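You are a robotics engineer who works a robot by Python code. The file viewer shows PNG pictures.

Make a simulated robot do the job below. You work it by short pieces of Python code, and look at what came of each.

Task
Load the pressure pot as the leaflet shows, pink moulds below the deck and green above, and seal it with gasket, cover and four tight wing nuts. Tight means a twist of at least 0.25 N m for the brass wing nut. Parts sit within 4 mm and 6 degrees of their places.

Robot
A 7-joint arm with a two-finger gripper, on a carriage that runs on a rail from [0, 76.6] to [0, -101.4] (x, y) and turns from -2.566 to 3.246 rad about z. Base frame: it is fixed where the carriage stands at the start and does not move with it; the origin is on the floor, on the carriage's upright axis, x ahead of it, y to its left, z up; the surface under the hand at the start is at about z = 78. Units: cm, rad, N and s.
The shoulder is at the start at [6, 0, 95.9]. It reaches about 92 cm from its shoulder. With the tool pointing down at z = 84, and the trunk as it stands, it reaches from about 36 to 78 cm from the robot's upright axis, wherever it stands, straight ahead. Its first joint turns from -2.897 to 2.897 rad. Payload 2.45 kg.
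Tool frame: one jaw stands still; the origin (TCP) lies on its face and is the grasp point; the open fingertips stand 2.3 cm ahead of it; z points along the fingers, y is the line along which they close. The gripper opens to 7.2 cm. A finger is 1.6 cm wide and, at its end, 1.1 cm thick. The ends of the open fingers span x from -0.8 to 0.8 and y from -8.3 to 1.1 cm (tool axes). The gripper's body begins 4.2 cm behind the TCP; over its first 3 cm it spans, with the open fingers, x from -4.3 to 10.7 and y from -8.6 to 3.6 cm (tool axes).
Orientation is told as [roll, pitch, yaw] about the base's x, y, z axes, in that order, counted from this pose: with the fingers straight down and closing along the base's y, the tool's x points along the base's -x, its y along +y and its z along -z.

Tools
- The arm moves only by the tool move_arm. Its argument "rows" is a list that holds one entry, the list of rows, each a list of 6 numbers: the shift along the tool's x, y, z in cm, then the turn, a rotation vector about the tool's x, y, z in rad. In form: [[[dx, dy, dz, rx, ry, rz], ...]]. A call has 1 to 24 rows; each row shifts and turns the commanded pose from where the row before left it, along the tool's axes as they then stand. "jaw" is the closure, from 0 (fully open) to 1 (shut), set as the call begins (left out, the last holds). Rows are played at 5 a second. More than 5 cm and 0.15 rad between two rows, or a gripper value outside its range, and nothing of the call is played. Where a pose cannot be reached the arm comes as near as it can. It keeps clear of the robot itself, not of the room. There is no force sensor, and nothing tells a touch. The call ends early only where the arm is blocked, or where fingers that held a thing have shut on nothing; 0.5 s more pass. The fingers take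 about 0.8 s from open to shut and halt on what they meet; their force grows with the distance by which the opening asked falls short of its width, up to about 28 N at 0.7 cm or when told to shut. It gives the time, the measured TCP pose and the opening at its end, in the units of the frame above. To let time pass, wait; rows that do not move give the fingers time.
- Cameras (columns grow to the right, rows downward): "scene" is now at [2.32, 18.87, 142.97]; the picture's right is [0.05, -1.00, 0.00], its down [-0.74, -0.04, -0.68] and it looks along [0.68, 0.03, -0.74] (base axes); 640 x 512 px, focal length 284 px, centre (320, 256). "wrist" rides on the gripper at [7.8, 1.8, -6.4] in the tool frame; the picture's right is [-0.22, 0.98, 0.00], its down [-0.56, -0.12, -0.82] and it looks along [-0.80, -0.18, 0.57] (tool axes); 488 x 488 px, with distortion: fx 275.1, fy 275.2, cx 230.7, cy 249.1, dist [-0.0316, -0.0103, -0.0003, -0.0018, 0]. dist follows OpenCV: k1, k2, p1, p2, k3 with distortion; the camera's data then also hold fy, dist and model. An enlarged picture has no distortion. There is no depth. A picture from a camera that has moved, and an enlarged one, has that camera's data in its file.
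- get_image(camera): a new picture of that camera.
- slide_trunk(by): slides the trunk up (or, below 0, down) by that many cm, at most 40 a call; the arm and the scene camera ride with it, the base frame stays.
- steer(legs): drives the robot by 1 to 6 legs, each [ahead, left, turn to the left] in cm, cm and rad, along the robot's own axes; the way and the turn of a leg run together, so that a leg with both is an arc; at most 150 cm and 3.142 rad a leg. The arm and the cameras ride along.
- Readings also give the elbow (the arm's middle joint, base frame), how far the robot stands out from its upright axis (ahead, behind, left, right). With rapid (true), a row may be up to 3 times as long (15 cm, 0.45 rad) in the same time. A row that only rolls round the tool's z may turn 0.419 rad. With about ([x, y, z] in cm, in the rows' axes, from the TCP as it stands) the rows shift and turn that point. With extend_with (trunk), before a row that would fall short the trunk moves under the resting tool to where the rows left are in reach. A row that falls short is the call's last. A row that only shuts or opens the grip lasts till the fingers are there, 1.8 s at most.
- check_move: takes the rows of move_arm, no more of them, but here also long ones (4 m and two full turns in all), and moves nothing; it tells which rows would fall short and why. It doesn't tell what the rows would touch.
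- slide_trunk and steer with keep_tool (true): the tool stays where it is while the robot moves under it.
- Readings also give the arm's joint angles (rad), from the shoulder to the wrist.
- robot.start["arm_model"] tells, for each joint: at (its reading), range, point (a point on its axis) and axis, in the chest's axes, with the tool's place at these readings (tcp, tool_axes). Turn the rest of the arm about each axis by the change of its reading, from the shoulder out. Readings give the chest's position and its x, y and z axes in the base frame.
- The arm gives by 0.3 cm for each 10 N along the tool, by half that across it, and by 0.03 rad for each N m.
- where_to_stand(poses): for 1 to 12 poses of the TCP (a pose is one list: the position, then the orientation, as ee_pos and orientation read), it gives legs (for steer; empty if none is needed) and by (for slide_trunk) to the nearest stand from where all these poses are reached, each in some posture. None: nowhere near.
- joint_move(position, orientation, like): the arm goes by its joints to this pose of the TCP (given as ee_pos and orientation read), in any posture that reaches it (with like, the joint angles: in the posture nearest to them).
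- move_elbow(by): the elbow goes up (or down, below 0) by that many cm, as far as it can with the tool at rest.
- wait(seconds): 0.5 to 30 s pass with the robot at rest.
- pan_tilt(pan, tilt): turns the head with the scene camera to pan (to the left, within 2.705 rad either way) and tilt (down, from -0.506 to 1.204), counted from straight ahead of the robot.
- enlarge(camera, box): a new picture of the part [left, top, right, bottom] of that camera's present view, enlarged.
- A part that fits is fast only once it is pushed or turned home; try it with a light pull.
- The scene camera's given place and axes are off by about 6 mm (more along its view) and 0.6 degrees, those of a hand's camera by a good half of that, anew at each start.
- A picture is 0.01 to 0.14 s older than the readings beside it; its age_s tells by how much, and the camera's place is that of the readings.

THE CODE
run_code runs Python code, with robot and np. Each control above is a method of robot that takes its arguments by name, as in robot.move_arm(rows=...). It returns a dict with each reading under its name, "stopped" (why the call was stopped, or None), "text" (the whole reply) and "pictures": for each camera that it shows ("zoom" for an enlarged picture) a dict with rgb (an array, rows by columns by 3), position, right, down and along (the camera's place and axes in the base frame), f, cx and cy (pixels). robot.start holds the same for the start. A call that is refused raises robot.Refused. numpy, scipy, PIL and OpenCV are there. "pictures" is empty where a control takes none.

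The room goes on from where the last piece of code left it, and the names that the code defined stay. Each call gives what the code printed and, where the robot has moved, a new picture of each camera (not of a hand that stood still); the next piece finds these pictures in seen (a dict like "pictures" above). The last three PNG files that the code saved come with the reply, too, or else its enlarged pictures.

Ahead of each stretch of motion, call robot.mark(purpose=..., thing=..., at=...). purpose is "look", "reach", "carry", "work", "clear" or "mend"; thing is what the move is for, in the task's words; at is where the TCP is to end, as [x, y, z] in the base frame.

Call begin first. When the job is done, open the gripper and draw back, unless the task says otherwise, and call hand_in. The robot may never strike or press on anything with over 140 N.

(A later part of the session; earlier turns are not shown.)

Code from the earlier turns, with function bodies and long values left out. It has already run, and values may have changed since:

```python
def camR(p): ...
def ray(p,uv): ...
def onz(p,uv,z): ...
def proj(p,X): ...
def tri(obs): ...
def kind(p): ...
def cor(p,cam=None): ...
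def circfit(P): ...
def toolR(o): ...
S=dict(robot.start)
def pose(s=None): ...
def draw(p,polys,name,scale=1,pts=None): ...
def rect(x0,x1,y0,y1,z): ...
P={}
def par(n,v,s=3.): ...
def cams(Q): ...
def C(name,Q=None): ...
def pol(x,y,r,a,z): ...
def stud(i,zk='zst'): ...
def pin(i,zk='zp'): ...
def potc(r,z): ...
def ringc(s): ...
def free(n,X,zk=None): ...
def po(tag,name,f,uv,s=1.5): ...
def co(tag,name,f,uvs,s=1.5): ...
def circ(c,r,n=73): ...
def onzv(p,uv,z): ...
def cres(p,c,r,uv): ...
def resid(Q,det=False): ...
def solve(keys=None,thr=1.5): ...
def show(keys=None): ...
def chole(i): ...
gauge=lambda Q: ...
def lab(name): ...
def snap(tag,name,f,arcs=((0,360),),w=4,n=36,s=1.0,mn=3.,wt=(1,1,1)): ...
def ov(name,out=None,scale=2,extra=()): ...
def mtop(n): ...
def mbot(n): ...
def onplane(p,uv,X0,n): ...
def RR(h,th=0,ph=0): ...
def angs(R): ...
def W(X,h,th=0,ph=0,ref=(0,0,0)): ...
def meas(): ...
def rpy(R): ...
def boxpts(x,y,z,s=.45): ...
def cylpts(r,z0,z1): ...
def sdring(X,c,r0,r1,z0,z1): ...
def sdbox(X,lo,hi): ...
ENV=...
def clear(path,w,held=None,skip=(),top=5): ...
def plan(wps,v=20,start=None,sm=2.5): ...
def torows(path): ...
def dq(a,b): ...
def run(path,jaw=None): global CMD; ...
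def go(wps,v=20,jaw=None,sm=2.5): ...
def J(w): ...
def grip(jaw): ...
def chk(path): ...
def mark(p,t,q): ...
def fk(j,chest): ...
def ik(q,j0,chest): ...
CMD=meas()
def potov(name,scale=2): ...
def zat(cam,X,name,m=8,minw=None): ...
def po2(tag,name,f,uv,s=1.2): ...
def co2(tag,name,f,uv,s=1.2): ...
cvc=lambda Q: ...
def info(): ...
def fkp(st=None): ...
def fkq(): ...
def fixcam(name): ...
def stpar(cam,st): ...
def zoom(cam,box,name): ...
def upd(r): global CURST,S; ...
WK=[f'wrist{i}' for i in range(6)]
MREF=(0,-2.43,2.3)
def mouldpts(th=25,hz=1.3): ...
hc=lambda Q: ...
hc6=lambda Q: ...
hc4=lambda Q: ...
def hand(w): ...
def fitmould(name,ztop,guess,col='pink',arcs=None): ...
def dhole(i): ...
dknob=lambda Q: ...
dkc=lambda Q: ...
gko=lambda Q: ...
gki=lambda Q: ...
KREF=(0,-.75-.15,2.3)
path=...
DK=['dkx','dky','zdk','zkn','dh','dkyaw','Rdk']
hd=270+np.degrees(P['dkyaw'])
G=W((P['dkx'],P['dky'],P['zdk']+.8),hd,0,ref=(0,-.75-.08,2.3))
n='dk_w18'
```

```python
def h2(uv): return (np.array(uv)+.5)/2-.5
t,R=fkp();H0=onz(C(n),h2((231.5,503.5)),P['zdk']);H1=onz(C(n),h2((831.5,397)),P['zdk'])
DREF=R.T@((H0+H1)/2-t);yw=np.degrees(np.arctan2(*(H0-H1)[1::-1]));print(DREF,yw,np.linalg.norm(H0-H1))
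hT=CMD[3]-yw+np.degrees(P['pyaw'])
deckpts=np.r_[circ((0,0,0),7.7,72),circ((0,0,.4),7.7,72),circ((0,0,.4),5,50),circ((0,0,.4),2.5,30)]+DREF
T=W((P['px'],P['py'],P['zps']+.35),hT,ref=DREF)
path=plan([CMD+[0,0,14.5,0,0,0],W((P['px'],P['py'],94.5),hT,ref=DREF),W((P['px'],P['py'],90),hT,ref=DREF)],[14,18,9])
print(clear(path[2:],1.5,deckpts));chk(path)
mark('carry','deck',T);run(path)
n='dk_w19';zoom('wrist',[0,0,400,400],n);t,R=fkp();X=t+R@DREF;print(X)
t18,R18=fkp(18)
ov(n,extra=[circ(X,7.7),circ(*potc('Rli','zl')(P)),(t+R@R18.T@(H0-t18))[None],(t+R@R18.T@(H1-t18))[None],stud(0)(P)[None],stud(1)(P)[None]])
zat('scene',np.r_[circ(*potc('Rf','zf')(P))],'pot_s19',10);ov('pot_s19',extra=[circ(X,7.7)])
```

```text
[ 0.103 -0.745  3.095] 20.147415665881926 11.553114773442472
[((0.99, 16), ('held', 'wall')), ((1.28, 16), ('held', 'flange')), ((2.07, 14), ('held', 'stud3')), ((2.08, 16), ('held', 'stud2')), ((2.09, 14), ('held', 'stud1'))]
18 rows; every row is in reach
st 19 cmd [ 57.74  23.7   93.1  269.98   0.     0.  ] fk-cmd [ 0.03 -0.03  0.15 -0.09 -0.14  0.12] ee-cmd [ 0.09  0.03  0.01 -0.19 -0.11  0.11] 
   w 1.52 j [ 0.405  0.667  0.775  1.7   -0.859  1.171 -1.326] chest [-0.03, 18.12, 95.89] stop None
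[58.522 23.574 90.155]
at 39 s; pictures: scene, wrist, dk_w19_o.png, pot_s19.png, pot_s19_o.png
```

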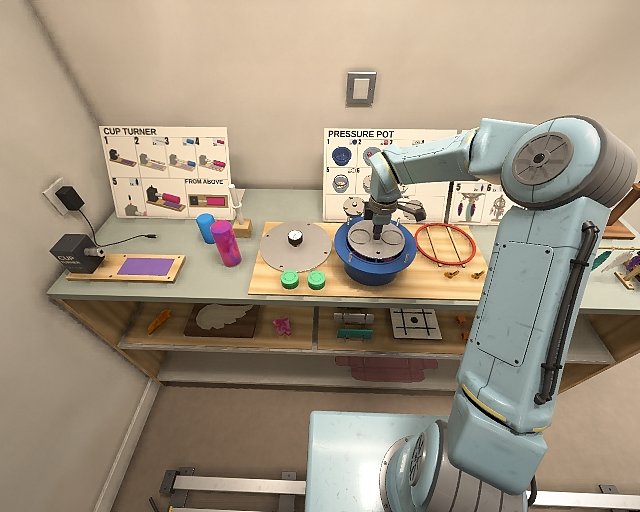

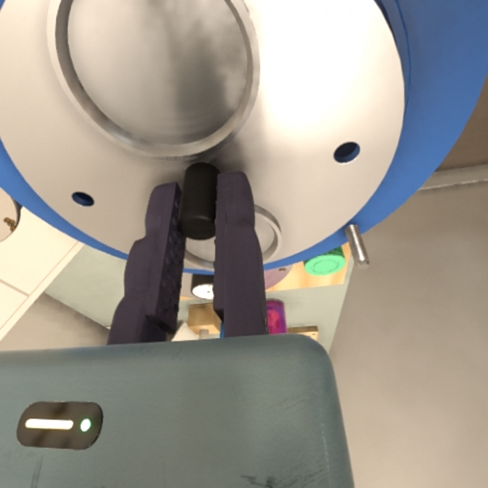

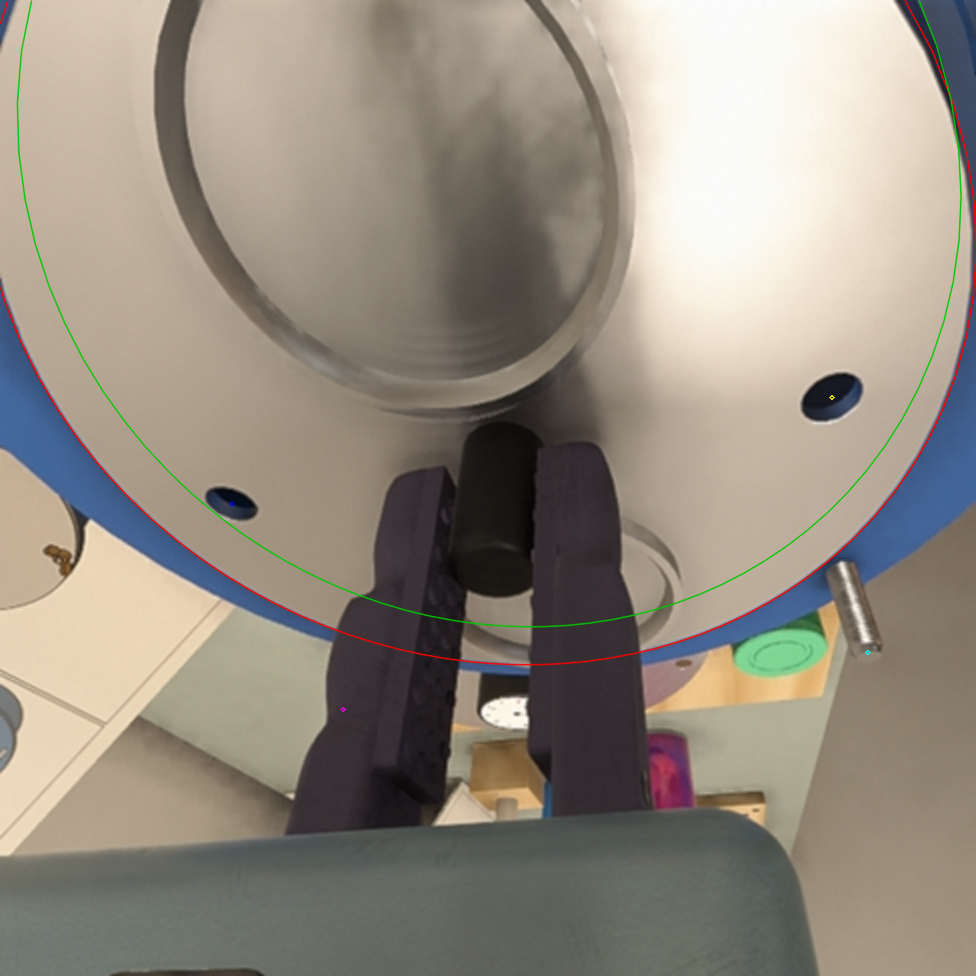

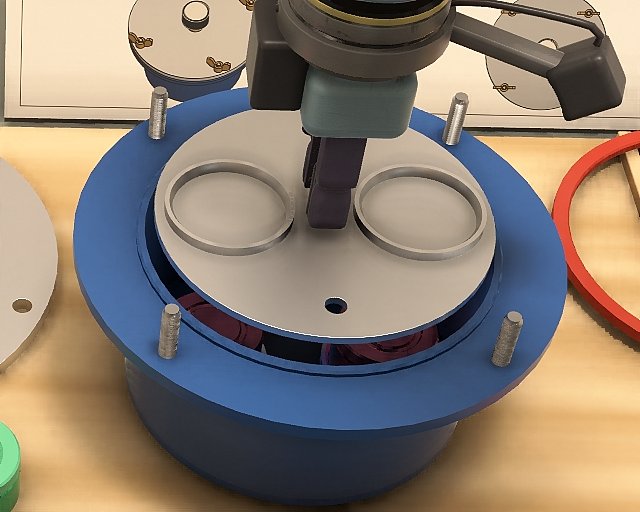

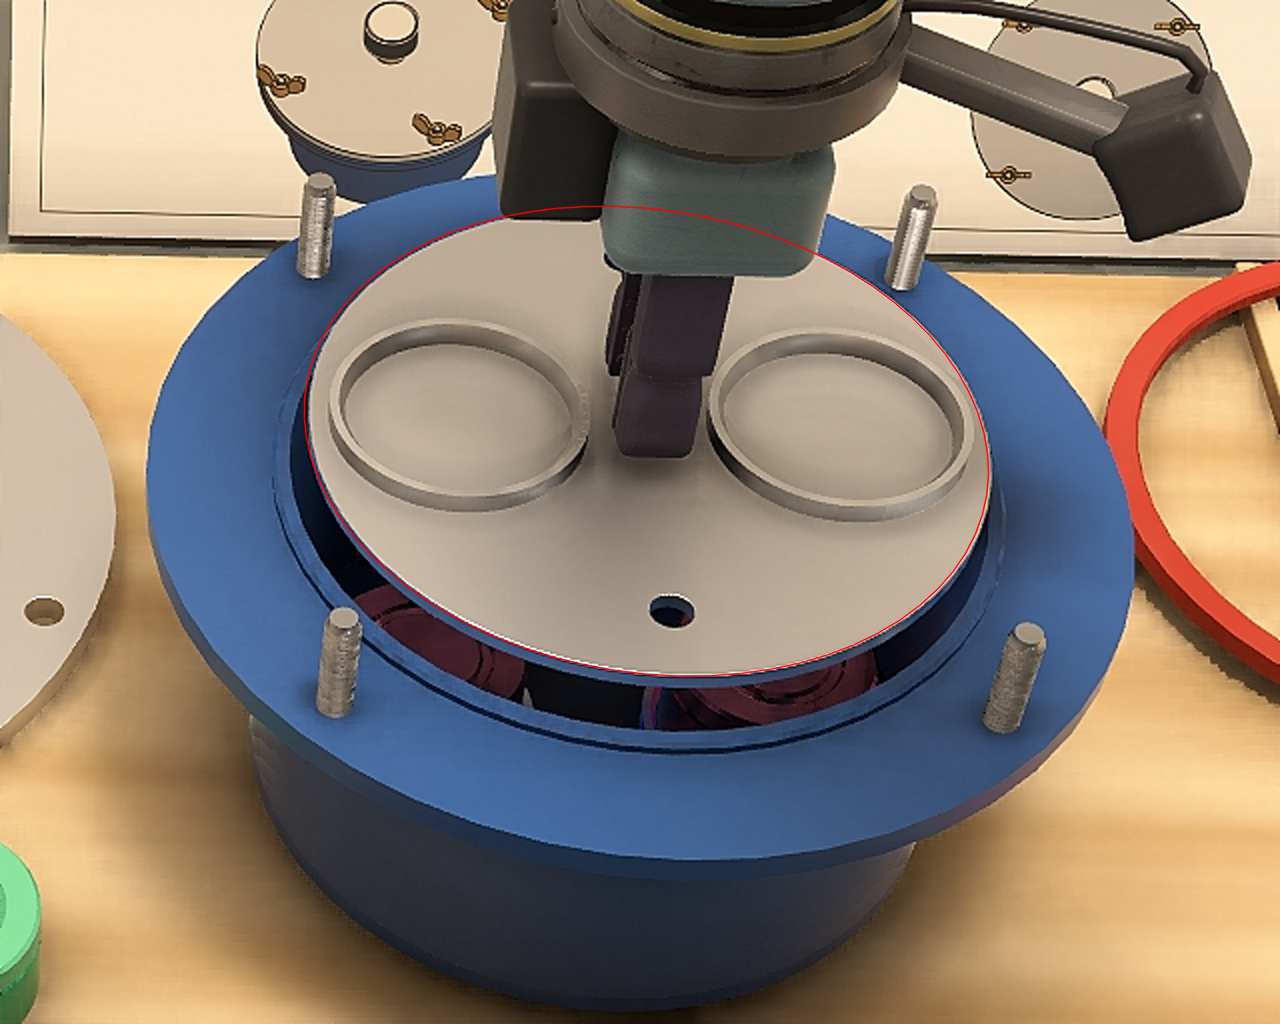

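```python
go([W((P['px'],P['py'],86.2),hT,ref=DREF),W((P['px'],P['py'],84.9),hT,ref=DREF)],[6,4])
e=dq(fkq(),CMD)
if e[2]<.3:
    go([W((P['px'],P['py'],83.55),hT,ref=DREF)],3)
t,R=fkp();print(t+R@DREF)
zoom('wrist',[0,0,400,400],'dk_w21')
```

```text
st 20 cmd [ 57.74  23.7   88.   269.98   0.     0.  ] fk-cmd [-0.12  0.05  0.07 -0.09 -0.13 -0.02] ee-cmd [-0.15  0.09  0.09 -0.19 -0.11  0.11] 
   w 1.52 j [ 0.387  0.742  0.747  1.754 -0.906  1.051 -1.218] chest [0.03, 18.07, 95.94] stop None
st 21 cmd [ 57.74  23.7   86.65 269.98   0.     0.  ] fk-cmd [ 0.06  0.01  0.1  -0.06 -0.13  0.09] ee-cmd [ 0.06  0.1   0.05 -0.19 -0.11  0.11] 
   w 1.52 j [ 0.377  0.763  0.731  1.758 -0.916  1.021 -1.197] chest [0.02, 18.06, 95.95] stop None
[58.552 23.615 83.652]
at 43 s; pictures: scene, wrist, dk_w21.png
```

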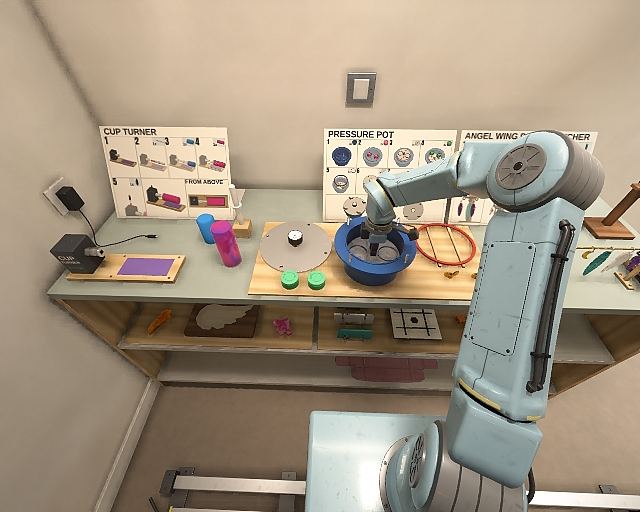

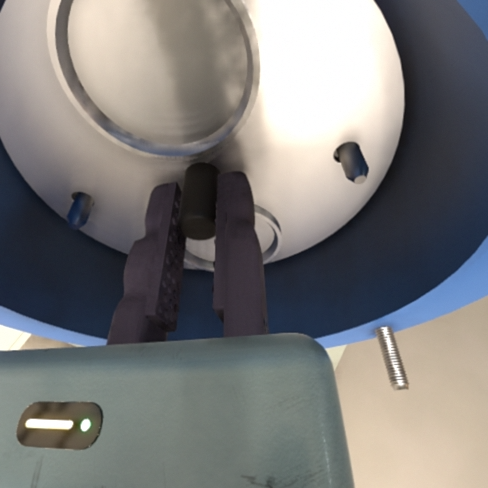

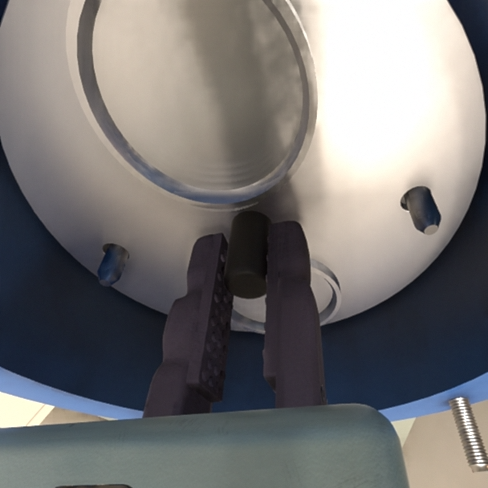

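```python
ZD=83.62
ENV['deck']=lambda X:sdring(X,(P['px'],P['py']),0,7.7,70,ZD)
ENV['knob']=lambda X:sdring(X,(P['px'],P['py']),0,.8,70,ZD+2.8)
ENV['cover']=lambda X:sdring(X,(P['cvx'],P['cvy']),0,11.3,70,P['zcv'])
for s in(1,-1): print(clear([W((*ringc(s)(P)[0][:2],ZD+1.45),270,ref=MREF)],5.6,top=3))
mark('clear','deck',CMD+[0,0,10,0,0,0]);grip(J(3.2))
G=W((P['g2x'],P['g2y'],P['zb']+1.45),265,0,ref=(0,-2.46-.25,2.3))
path=plan([CMD+[-.3,0,.4,0,0,0],CMD+[-.3,0,10,0,0,0],G+[0,0,14,0,0,0],G+[0,0,4,0,0,0]],[5,18,22,16])
print(clear(path[2:],3.2,top=4),clear([path[-1],G+[0,0,2,0,0,0],G],6.2,top=8));chk(path)
mark('reach','green mould',G);run(path)
n='g2_w23';zoom('wrist',[20,0,360,340],n);zt=P['zb']+P['hm'];c=fitmould(n,zt,(P['g2x'],P['g2y']));print(c,P['g2x'],P['g2y']);ov(n,extra=[circ(np.r_[c[0],zt],P['Rm'])],scale=1)
zat('scene',np.r_[circ(*potc('Rf','zf')(P))],'pot_s23',10)
ov('pot_s23',extra=[circ(np.r_[ringc(s)(P)[0][:2],ZD+.5],P['Rr']) for s in(1,-1)]+[circ((P['px'],P['py'],ZD),7.7)])
```

```text
[((1.05, 0), ('mov', 'flange')), ((1.05, 0), ('mov', 'wall')), ((1.45, 0), ('fix', 'deck'))]
[((1.04, 0), ('mov', 'flange')), ((1.04, 0), ('mov', 'wall')), ((1.45, 0), ('fix', 'deck'))]
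st 22 cmd [ 57.74  23.7   86.65 269.98   0.     0.  ] fk-cmd [ 0.04 -0.01  0.02 -0.08 -0.14  0.07] ee-cmd [ 0.05 -0.13  0.   -0.19 -0.11  0.  ] 
   w 3.19 j [ 0.377  0.764  0.73   1.759 -0.916  1.019 -1.196] chest [0.01, 18.07, 95.95] stop None
[((0.15, 0), ('fix', 'knob')), ((1.45, 0), ('mov', 'knob')), ((2.25, 0), ('mov', 'pin0')), ((2.44, 0), ('fix', 'deck'))] [((0.25, 2), ('fix', 'g2')), ((1.03, 2), ('mov', 'g2')), ((1.18, 2), ('mov', 'cover')), ((1.45, 2), ('fix', 'board')), ((1.45, 2), ('mov', 'board')), ((2.43, 2), ('cam', 'flange')), ((2.51, 2), ('body', 'flange')), ((3.65, 2), ('mov', 'flange'))]
14 rows; every row is in reach
st 23 cmd [ 48.08  39.79  86.69 265.     0.     0.  ] fk-cmd [ 0.06 -0.1   0.19  0.14  0.03  0.08] ee-cmd [ 0.06 -0.14  0.12  0.26 -0.    0.11] 
   w 3.19 j [ 0.058  0.677  0.745  1.934 -0.888  0.915 -0.672] chest [0.02, 18.06, 95.95] stop None
(array([50.795, 39.542]), np.float64(0.12502826618633206)) 50.78289166884673 39.55083045689147
at 47 s; pictures: scene, wrist, g2_w23_o.png, pot_s23.png, pot_s23_o.png
```

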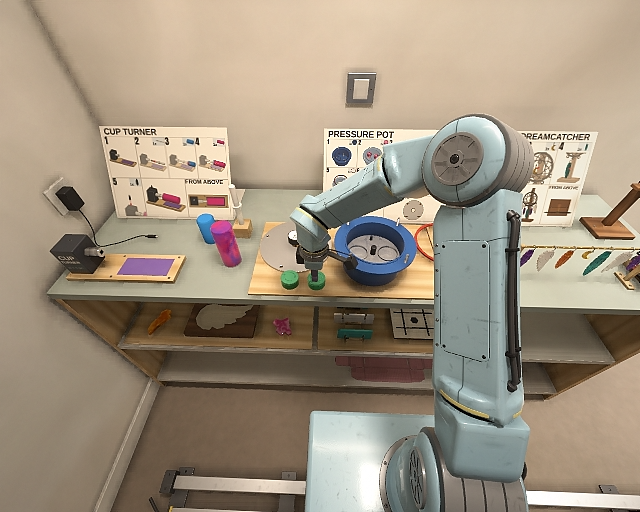

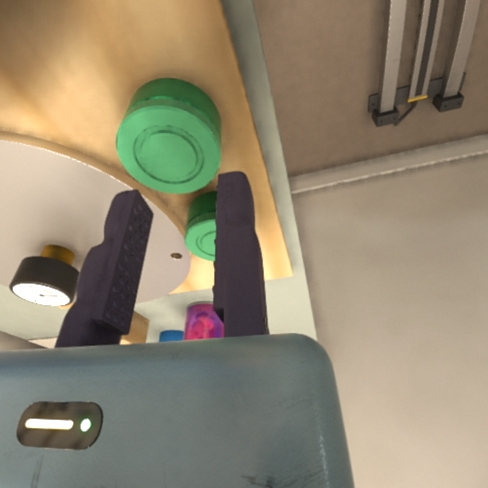

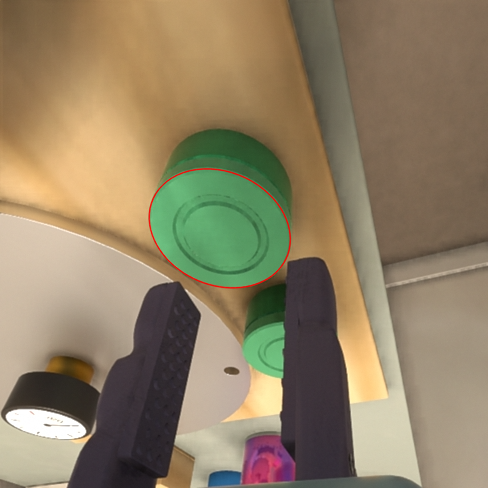

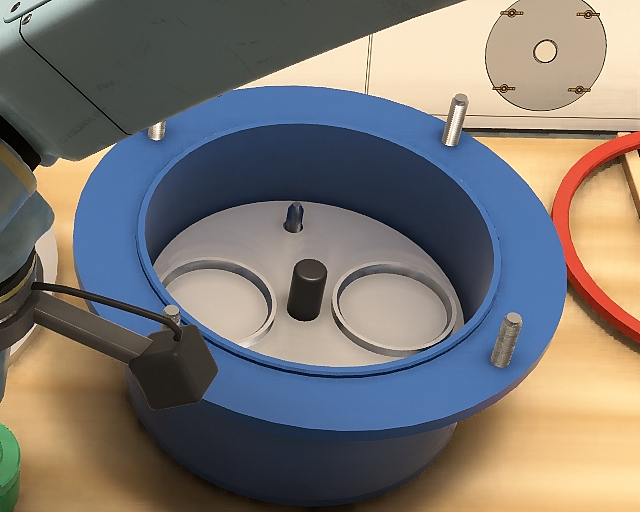

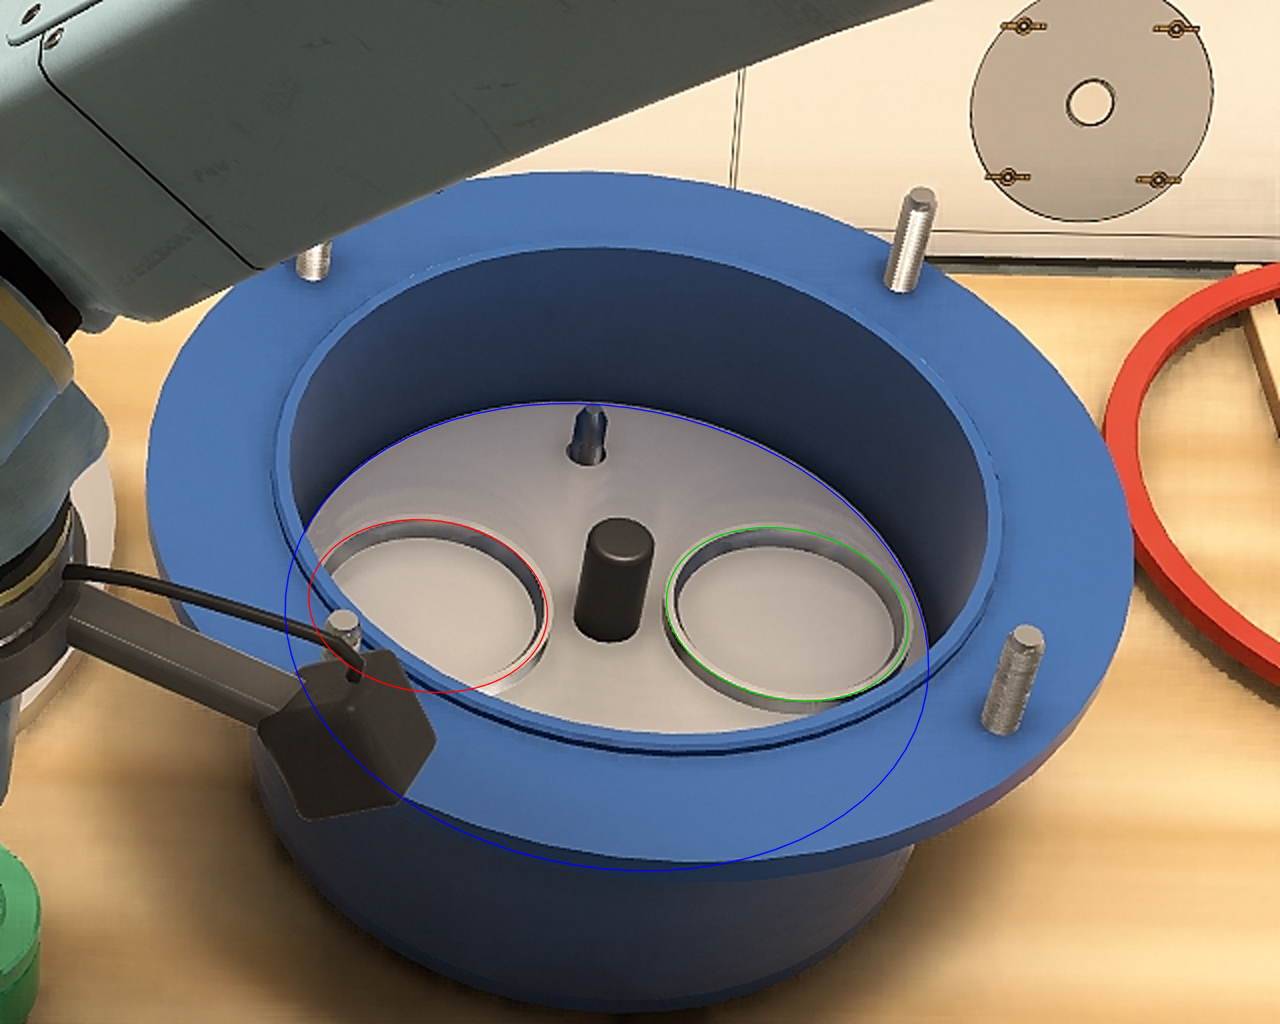

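```python
G=W((*c[0],P['zb']+1.4),265,0,ref=(0,-2.46-.25,2.3))
go([G],4.5,jaw=J(6.2));grip(1)
assert 4.6<S['width']<5.05
zoom('wrist',[60,80,300,320],'h_w25');t,R=fkp();c=fitmould('h_w25',zt,(t+R@MREF)[:2]);print(c,t+R@MREF)
HREF=R.T@(np.r_[c[0],P['zb']]-t)
rc=ringc(-1)(P)[0]+[.03,0,0]
T=W((rc[0],rc[1],ZD),270,0,ref=HREF)
path=plan([CMD+[0,0,14.5,0,0,0],T+[0,0,9.8,0,0,0],T+[0,0,1.6,0,0,0]],[18,20,10])
print(clear(path[2:],4.83,mouldpts(0,1.45),skip=('g2',),top=6))
assert clear(path[2:],4.83,mouldpts(0,1.45),skip=('g2',))[0][0][0]>.6
mark('carry','green mould',T);run(path)
n='pot_w26';zoom('wrist',[40,0,380,340],n)
t,R=fkp();X=t+R@HREF;print(X,rc,fitmould(n,X[2]+P['hm'],X))
ov(n,extra=[circ(np.r_[rc[:2],ZD+.5],r) for r in(2.75,3.0)]+[circ((P['px'],P['py'],ZD),7.7),pin(1)(P)[None]])
```

```text
st 24 cmd [ 48.1   39.78  82.64 265.     0.     0.  ] fk-cmd [ 0.02 -0.01  0.09  0.28  0.01 -0.01] ee-cmd [ 0.04 -0.02  0.11  0.26 -0.    0.11] 
   w 6.2 j [ 0.012  0.744  0.681  1.955 -0.934  0.817 -0.585] chest [0.02, 18.07, 95.95] stop None
st 25 cmd [ 48.1   39.78  82.64 265.     0.     0.  ] fk-cmd [ 0.07 -0.06  0.14 -0.18 -0.03  0.09] ee-cmd [ 0.   -0.03  0.1  -0.32 -0.11 -0.06] 
   w 4.81 j [ 0.012  0.742  0.679  1.955 -0.932  0.815 -0.579] chest [0.02, 18.07, 95.95] stop None
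(array([50.598, 39.622]), np.float64(0.2572560969577252)) [50.592 39.504 80.488]
[((1.07, 12), ('held', 'wall')), ((1.07, 13), ('held', 'flange')), ((1.16, 15), ('held', 'knob')), ((1.47, 15), ('mov', 'wall')), ((1.5, 15), ('fix', 'wall')), ((1.58, 15), ('mov', 'flange'))]
st 26 cmd [ 56.1   19.18  89.07 270.     0.     0.  ] fk-cmd [ 0.07 -0.11  0.03 -0.11  0.14 -0.06] ee-cmd [ 0.21 -0.05  0.08 -0.22  0.11  0.06] 
   w 4.81 j [ 0.494  0.691  0.752  1.812 -0.878  1.033 -1.304] chest [0.03, 18.07, 95.99] stop None
[58.595 19.17  85.244] [58.524 19.294 80.114] (array([58.593, 19.162]), np.float64(0.204342863826772))
at 54 s; pictures: scene, wrist, h_w25.png, pot_w26.png, pot_w26_o.png
```

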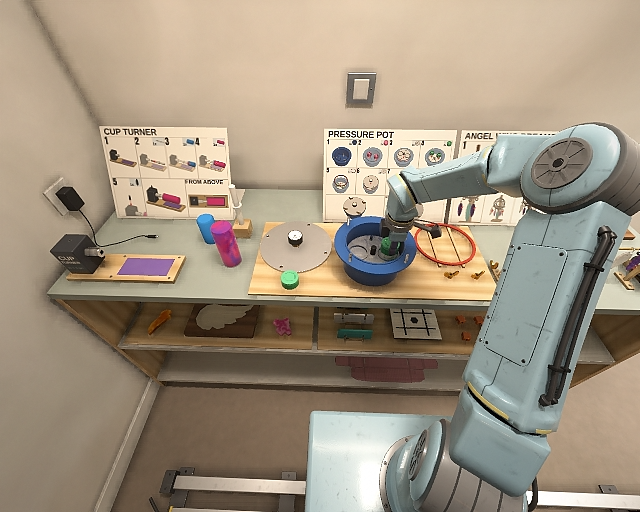

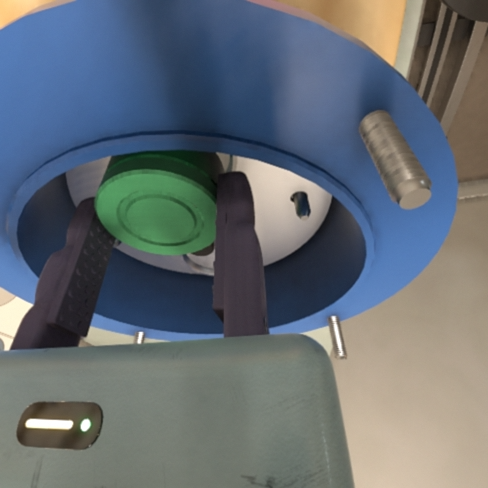

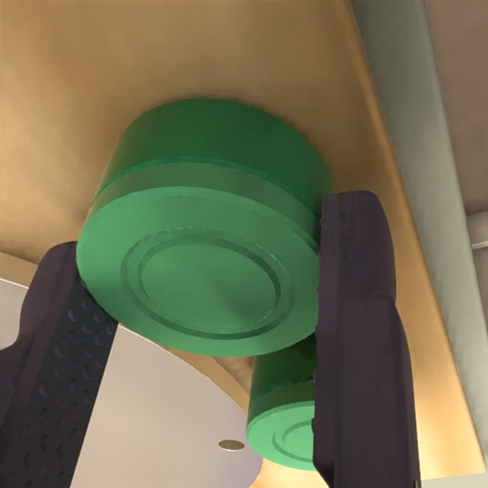

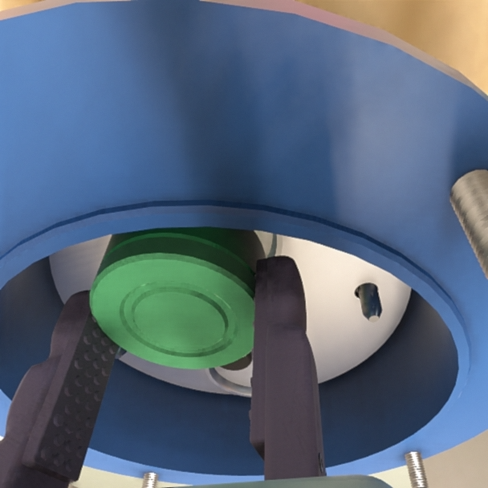

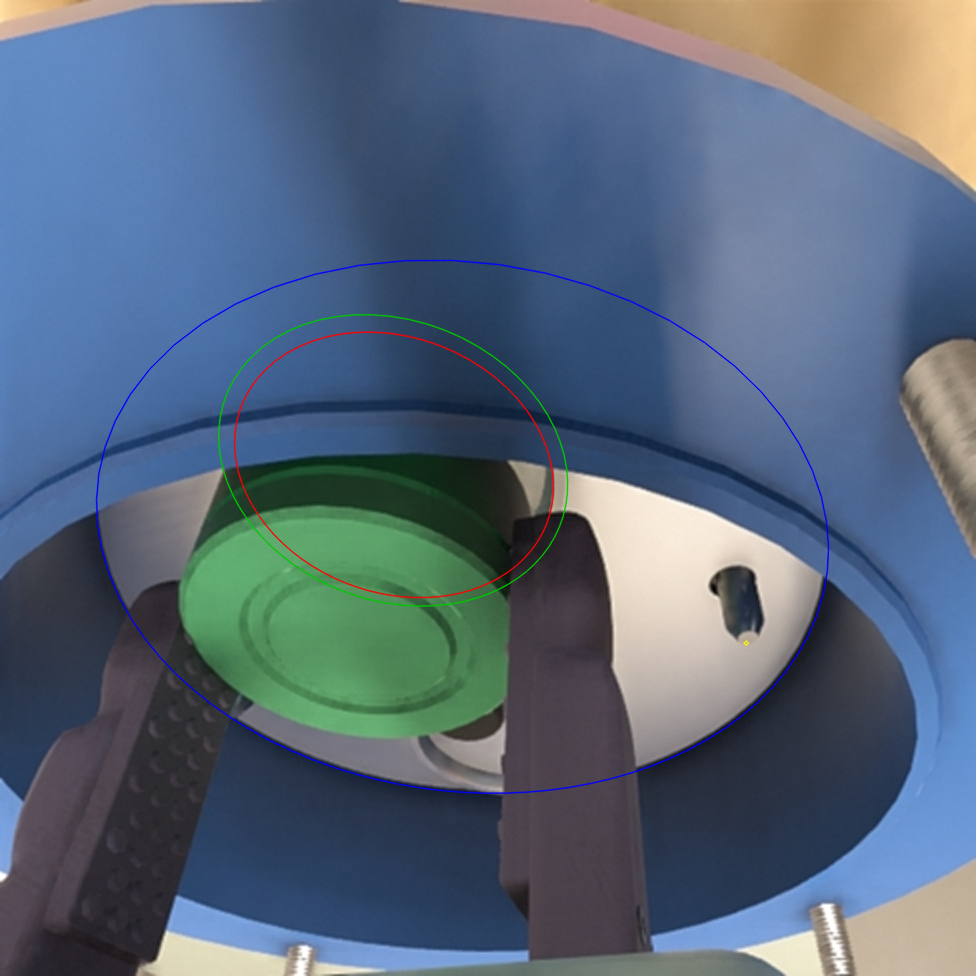

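```python
zoom('wrist',[300,80,488,268],'s2_w26');zoom('wrist',[270,270,400,400],'s1_w26')
go([CMD+[-.06,.08,-1.68,0,0,0]],4)
t,R=fkp();print(t+R@HREF);assert dq(fkq(),CMD)[2]<.35
mark('clear','green mould',CMD+[0,0,10,0,0,0]);grip(J(5.9))
ENV['g2']=lambda X:sdring(X,ringc(-1)(P)[0],0,P['Rm'],70,ZD+P['hm'])
G=W((P['g1x'],P['g1y'],P['zb']+1.4),270,0,ref=(0,-2.46-.25,2.3))
path=plan([CMD+[-.3,0,.4,0,0,0],CMD+[-.3,0,9.5,0,0,0],G+[2,-6,14,0,0,0],G+[0,0,9,0,0,0],G+[0,0,3,0,0,0]],[5,18,22,20,14])
print(clear(np.r_[path[2:],[G]],5.9,top=8))
mark('reach','green mould',G);run(path)
n='g1_w29';zoom('wrist',[20,0,360,340],n);c=fitmould(n,zt,(P['g1x'],P['g1y']));print(c,P['g1x'],P['g1y']);ov(n,extra=[circ(np.r_[c[0],zt],P['Rm'])],scale=1)
zat('scene',np.r_[circ(*potc('Rf','zf')(P))],'pot_s29',10)
ov('pot_s29',extra=[circ(np.r_[ringc(s)(P)[0][:2],ZD+P['hm']],P['Rm']) for s in(-1,)],scale=1)
```

```text
st 27 cmd [ 56.04  19.26  87.39 270.     0.     0.  ] fk-cmd [ 0.14 -0.09  0.17 -0.25  0.15  0.11] ee-cmd [ 0.16 -0.06  0.24 -0.33  0.11  0.11] 
   w 4.81 j [ 0.48   0.712  0.733  1.826 -0.89   0.991 -1.267] chest [0.08, 18.08, 95.94] stop None
[58.61  19.26  83.713]
st 28 cmd [ 56.04  19.26  87.39 270.     0.     0.  ] fk-cmd [ 0.1  -0.    0.18 -0.14  0.09  0.09] ee-cmd [ 0.15 -0.06  0.24 -0.33  0.11  0.11] 
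   w 5.83 j [ 0.48   0.712  0.735  1.827 -0.89   0.991 -1.267] chest [0.09, 18.08, 95.93] stop None
[((0.25, 14), ('fix', 'g1')), ((0.7, 14), ('mov', 'cover')), ((0.73, 14), ('mov', 'g1')), ((0.75, 0), ('fix', 'g2')), ((1.06, 0), ('mov', 'g2')), ((1.16, 0), ('mov', 'wall')), ((1.24, 0), ('mov', 'flange')), ((1.4, 14), ('fix', 'board'))]
st 29 cmd [ 48.05  47.05  85.64 270.     0.     0.  ] fk-cmd [ 0.19 -0.05  0.1  -0.23  0.11  0.09] ee-cmd [ 0.09 -0.08  0.05 -0.33  0.11  0.11] 
   w 5.83 j [-0.101  0.771  0.745  1.798 -0.948  0.993 -0.653] chest [0.09, 18.12, 95.73] stop None
(array([50.838, 47.119]), np.float64(0.10899028534718591)) 50.76059117503795 47.054908496212974
at 59 s; pictures: scene, wrist, g1_w29_o.png, pot_s29.png, pot_s29_o.png
```

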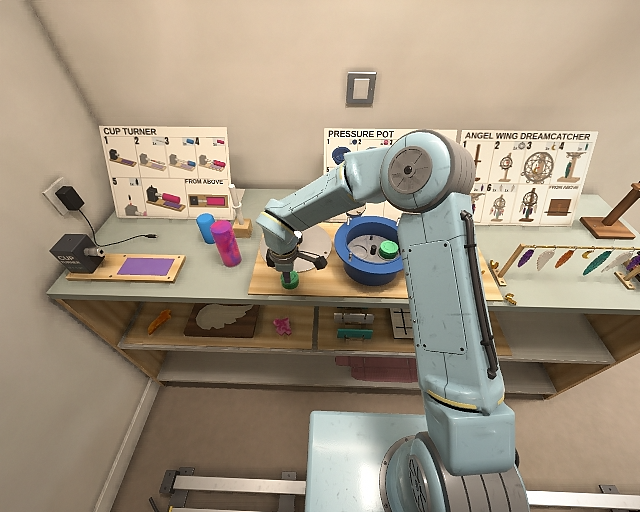

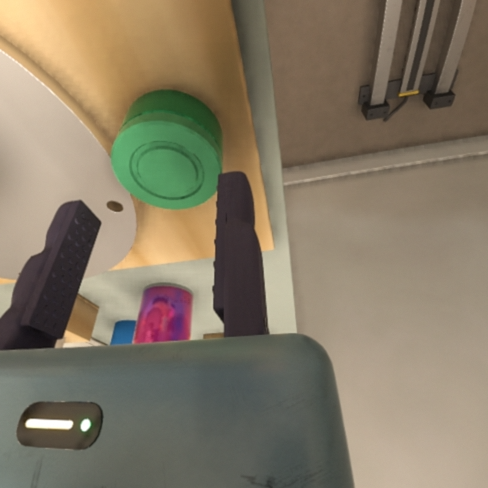

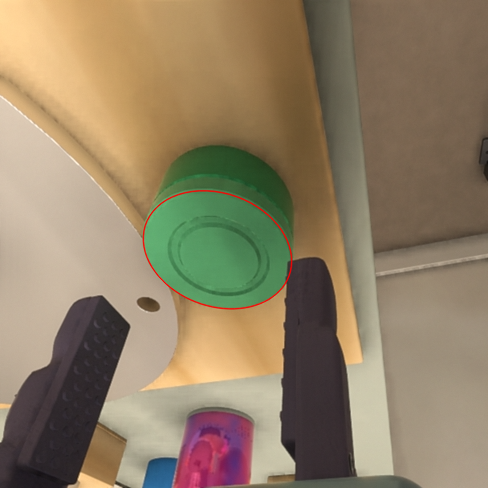

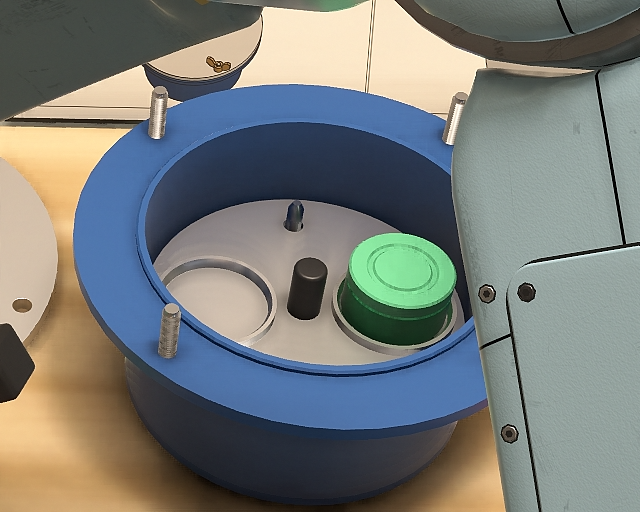

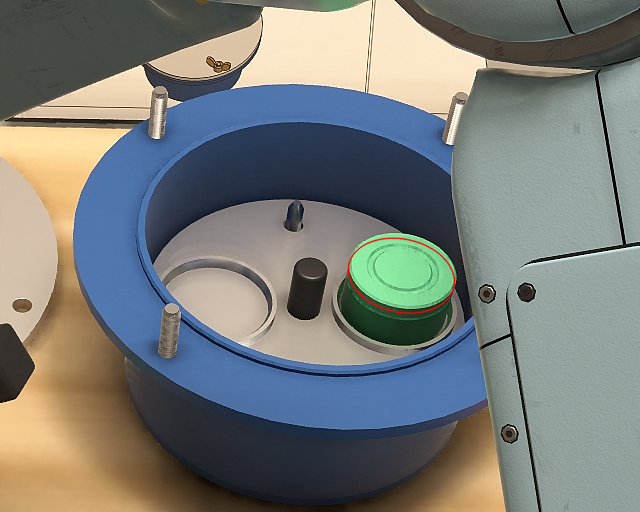

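```python
G=W((*c[0],P['zb']+1.4),270,0,ref=(0,-2.46-.3,2.3))
go([G],7);grip(1)
assert 4.6<S['width']<5.05
zoom('wrist',[60,80,300,320],'h_w31');t,R=fkp();c=fitmould('h_w31',zt,(t+R@MREF)[:2]);print(c,t+R@MREF)
HREF=R.T@(np.r_[c[0],P['zb']]-t)
rc=ringc(1)(P)[0]
T=W((rc[0],rc[1],ZD),270,0,ref=HREF)
path=plan([CMD+[0,0,8,0,0,0],W((53,40,93.6),270,ref=HREF),T+[0,0,9.8,0,0,0],T+[0,0,1.6,0,0,0]],[18,20,20,10])
cl=clear(path[2:],4.83,mouldpts(0,1.45),skip=('g1',),top=4);print(cl);assert cl[0][0][0]>.6
mark('carry','green mould',T);run(path)
n='pot_w32';zoom('wrist',[40,0,380,340],n)
t,R=fkp();X=t+R@HREF;print(X,rc,fitmould(n,X[2]+P['hm'],X))
ov(n,extra=[circ(np.r_[rc[:2],ZD+.5],r) for r in(2.75,3.0)]+[circ((P['px'],P['py'],ZD),7.7),pin(1)(P)[None],pin(0)(P)[None],circ(np.r_[ringc(-1)(P)[0][:2],ZD+P['hm']],P['Rm'])])
```

```text
st 30 cmd [ 48.08  47.12  82.64 270.     0.     0.  ] fk-cmd [ 0.09 -0.01  0.21 -0.1   0.12  0.08] ee-cmd [ 0.15  0.06  0.05 -0.22  0.11  0.06] 
   w 5.83 j [-0.126  0.815  0.709  1.812 -0.974  0.929 -0.599] chest [0.1, 18.12, 95.73] stop None
st 31 cmd [ 48.08  47.12  82.64 270.     0.     0.  ] fk-cmd [ 0.09 -0.01  0.21 -0.1   0.12  0.08] ee-cmd [ 0.17  0.05  0.06 -0.22  0.11  0.11] 
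   w 4.89 j [-0.126  0.815  0.709  1.812 -0.974  0.929 -0.599] chest [0.09, 18.12, 95.73] stop None
(array([50.69 , 47.234]), np.float64(0.1343493585226738)) [50.601 47.101 80.55 ]
[((0.89, 13), ('held', 'knob')), ((1.33, 13), ('held', 'flange')), ((1.33, 13), ('held', 'wall')), ((1.63, 13), ('fix', 'wall'))]
st 32 cmd [ 55.97  27.76  89.13 270.     0.     0.  ] fk-cmd [ 0.03 -0.1   0.08 -0.22  0.08 -0.01] ee-cmd [ 0.11 -0.03  0.16 -0.22  0.11  0.06] 
   w 4.89 j [ 0.328  0.709  0.768  1.784 -0.899  1.059 -1.136] chest [0.11, 18.12, 95.77] stop None
[58.511 27.775 85.298] [58.484 27.895 80.114] (array([58.518, 27.798]), np.float64(0.11994504925784376))
at 65 s; pictures: scene, wrist, h_w31.png, pot_w32.png, pot_w32_o.png
```

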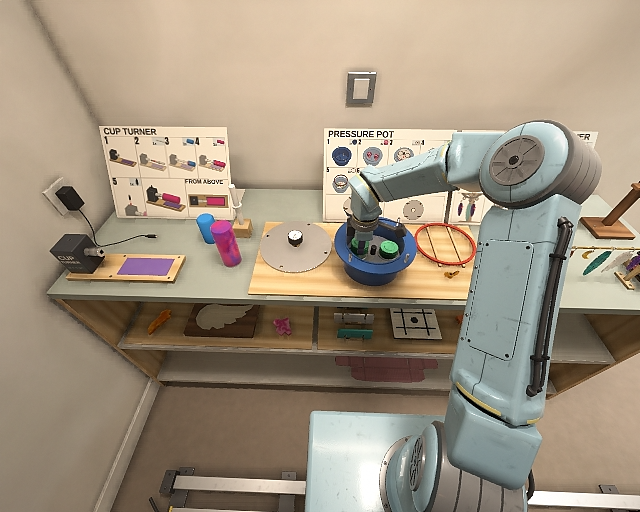

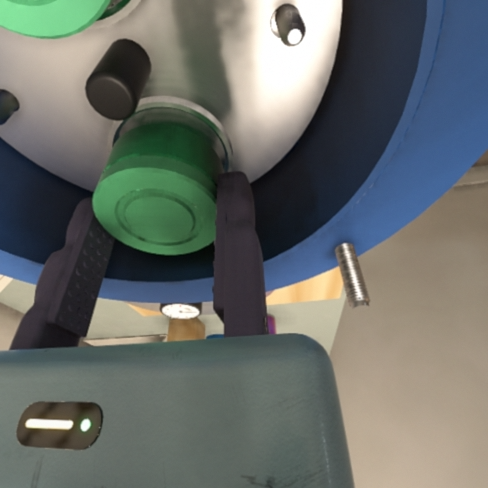

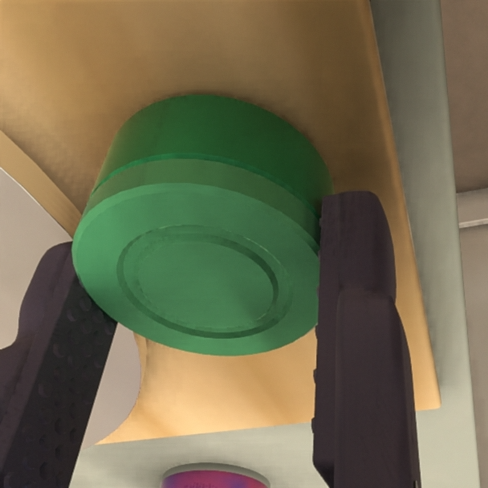

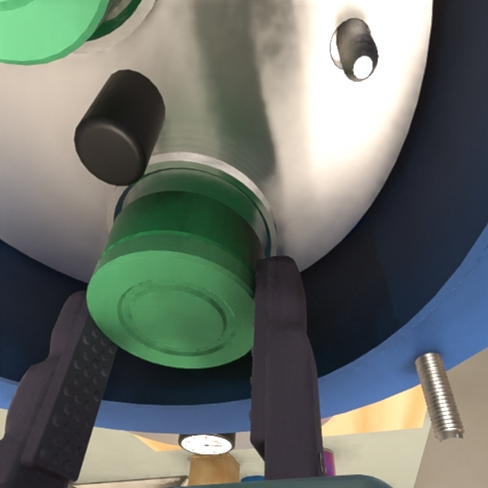

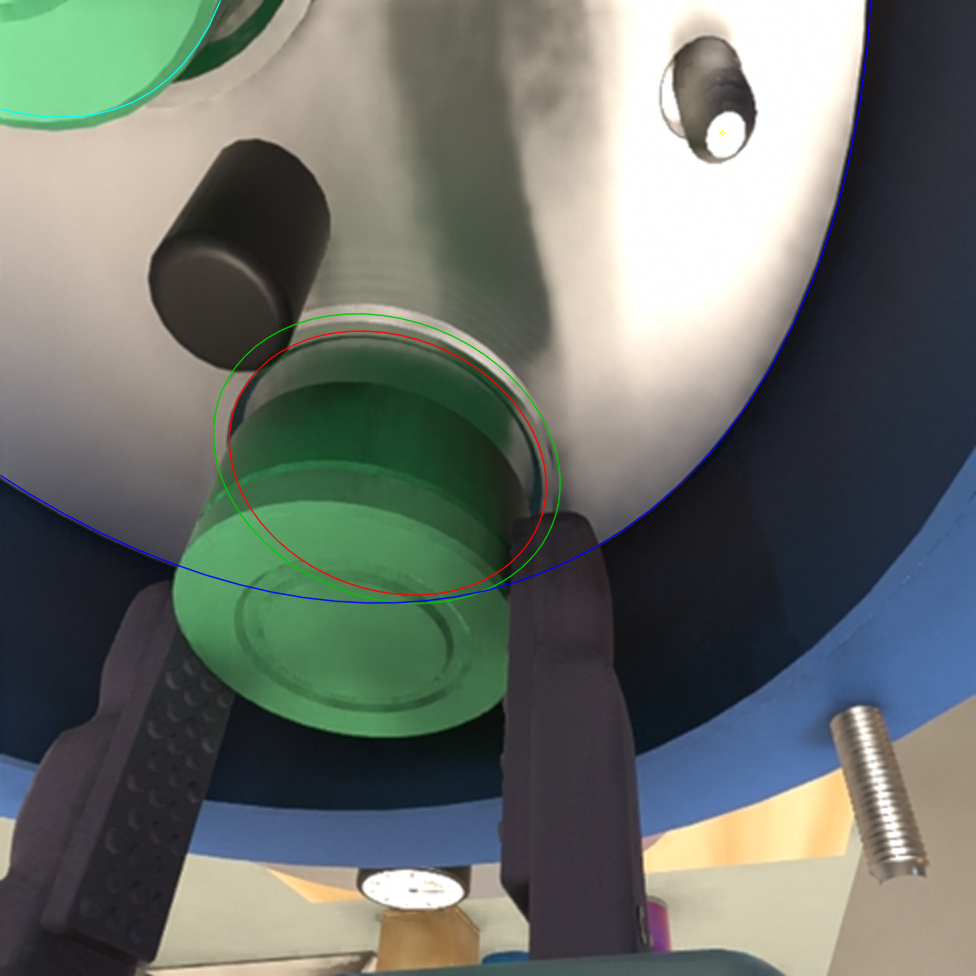

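```python
zoom('wrist',[290,210,410,330],'s1_w32')
go([CMD+[-.05,.1,-1.68,0,0,0]],4)
t,R=fkp();print(t+R@HREF);assert dq(fkq(),CMD)[2]<.35
zoom('wrist',[40,0,380,340],'pot_w33')
mark('clear','green mould',CMD+[0,0,10,0,0,0]);grip(J(5.7))
ENV['g1']=lambda X:sdring(X,ringc(1)(P)[0],0,P['Rm'],70,ZD+P['hm'])
G=W((P['gx']-P['Rgo']-.15,P['gy'],79.6),270,0,ref=(0,0,2.3))
path=plan([CMD+[-.3,0,.4,0,0,0],CMD+[-.3,0,9,0,0,0],G+[0,2,14,0,0,0],G+[0,0,9,0,0,0],G+[0,0,3,0,0,0]],[5,18,22,20,14])
print(clear(path[2:],5.7,top=8),clear([G],2.5))
mark('reach','gasket',G);run(path)
n='gk_w35';zoom('wrist',[0,0,340,340],n);ov(n,extra=[circ(*gko(P)),circ(*gki(P))])
zat('scene',np.r_[circ(*potc('Rf','zf')(P))],'pot_s35',10)
ov('pot_s35',extra=[circ(np.r_[ringc(s)(P)[0][:2],ZD+P['hm']],P['Rm']) for s in(-1,1)]+[circ(*potc('Rli','zl')(P)),circ(*potc('Rlo','zl')(P))],scale=2)
```

```text
st 33 cmd [ 55.92  27.86  87.45 270.     0.     0.  ] fk-cmd [ 0.08 -0.04  0.2  -0.11  0.19  0.1 ] ee-cmd [ 0.06 -0.12  0.18 -0.22  0.11  0.11] 
   w 4.89 j [ 0.312  0.731  0.749  1.796 -0.913  1.021 -1.103] chest [0.1, 18.12, 95.76] stop None
[58.526 27.937 83.739]
st 34 cmd [ 55.92  27.86  87.45 270.     0.     0.  ] fk-cmd [ 0.11 -0.11  0.2  -0.12  0.08  0.13] ee-cmd [ 0.07 -0.07  0.14 -0.22  0.11  0.11] 
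   w 5.66 j [ 0.314  0.731  0.749  1.796 -0.911  1.019 -1.105] chest [0.09, 18.12, 95.77] stop None
[((0.85, 0), ('fix', 'g1')), ((0.92, 0), ('mov', 'g1')), ((1.08, 12), ('cam', 'stand')), ((1.43, 0), ('mov', 'wall')), ((1.5, 0), ('mov', 'flange')), ((1.51, 0), ('fix', 'wall')), ((1.59, 0), ('fix', 'flange')), ((1.78, 13), ('fix', 'nut1'))] [((0.66, 0), ('fix', 'board')), ((0.66, 0), ('mov', 'board')), ((1.08, 0), ('cam', 'stand')), ((1.21, 0), ('fix', 'nut1')), ((4.51, 0), ('body', 'nut1'))]
st 35 cmd [ 57.93  -0.37  84.9  270.     0.     0.  ] fk-cmd [ 0.06 -0.15  0.04 -0.22 -0.03 -0.09] ee-cmd [ 0.15 -0.22  0.02 -0.22  0.11  0.06] 
   w 5.66 j [ 0.775  0.84   0.688  1.641 -0.93   1.056 -1.686] chest [0.09, 18.19, 95.97] stop None
at 70 s; pictures: scene, wrist, gk_w35_o.png, pot_s35.png, pot_s35_o.png
```

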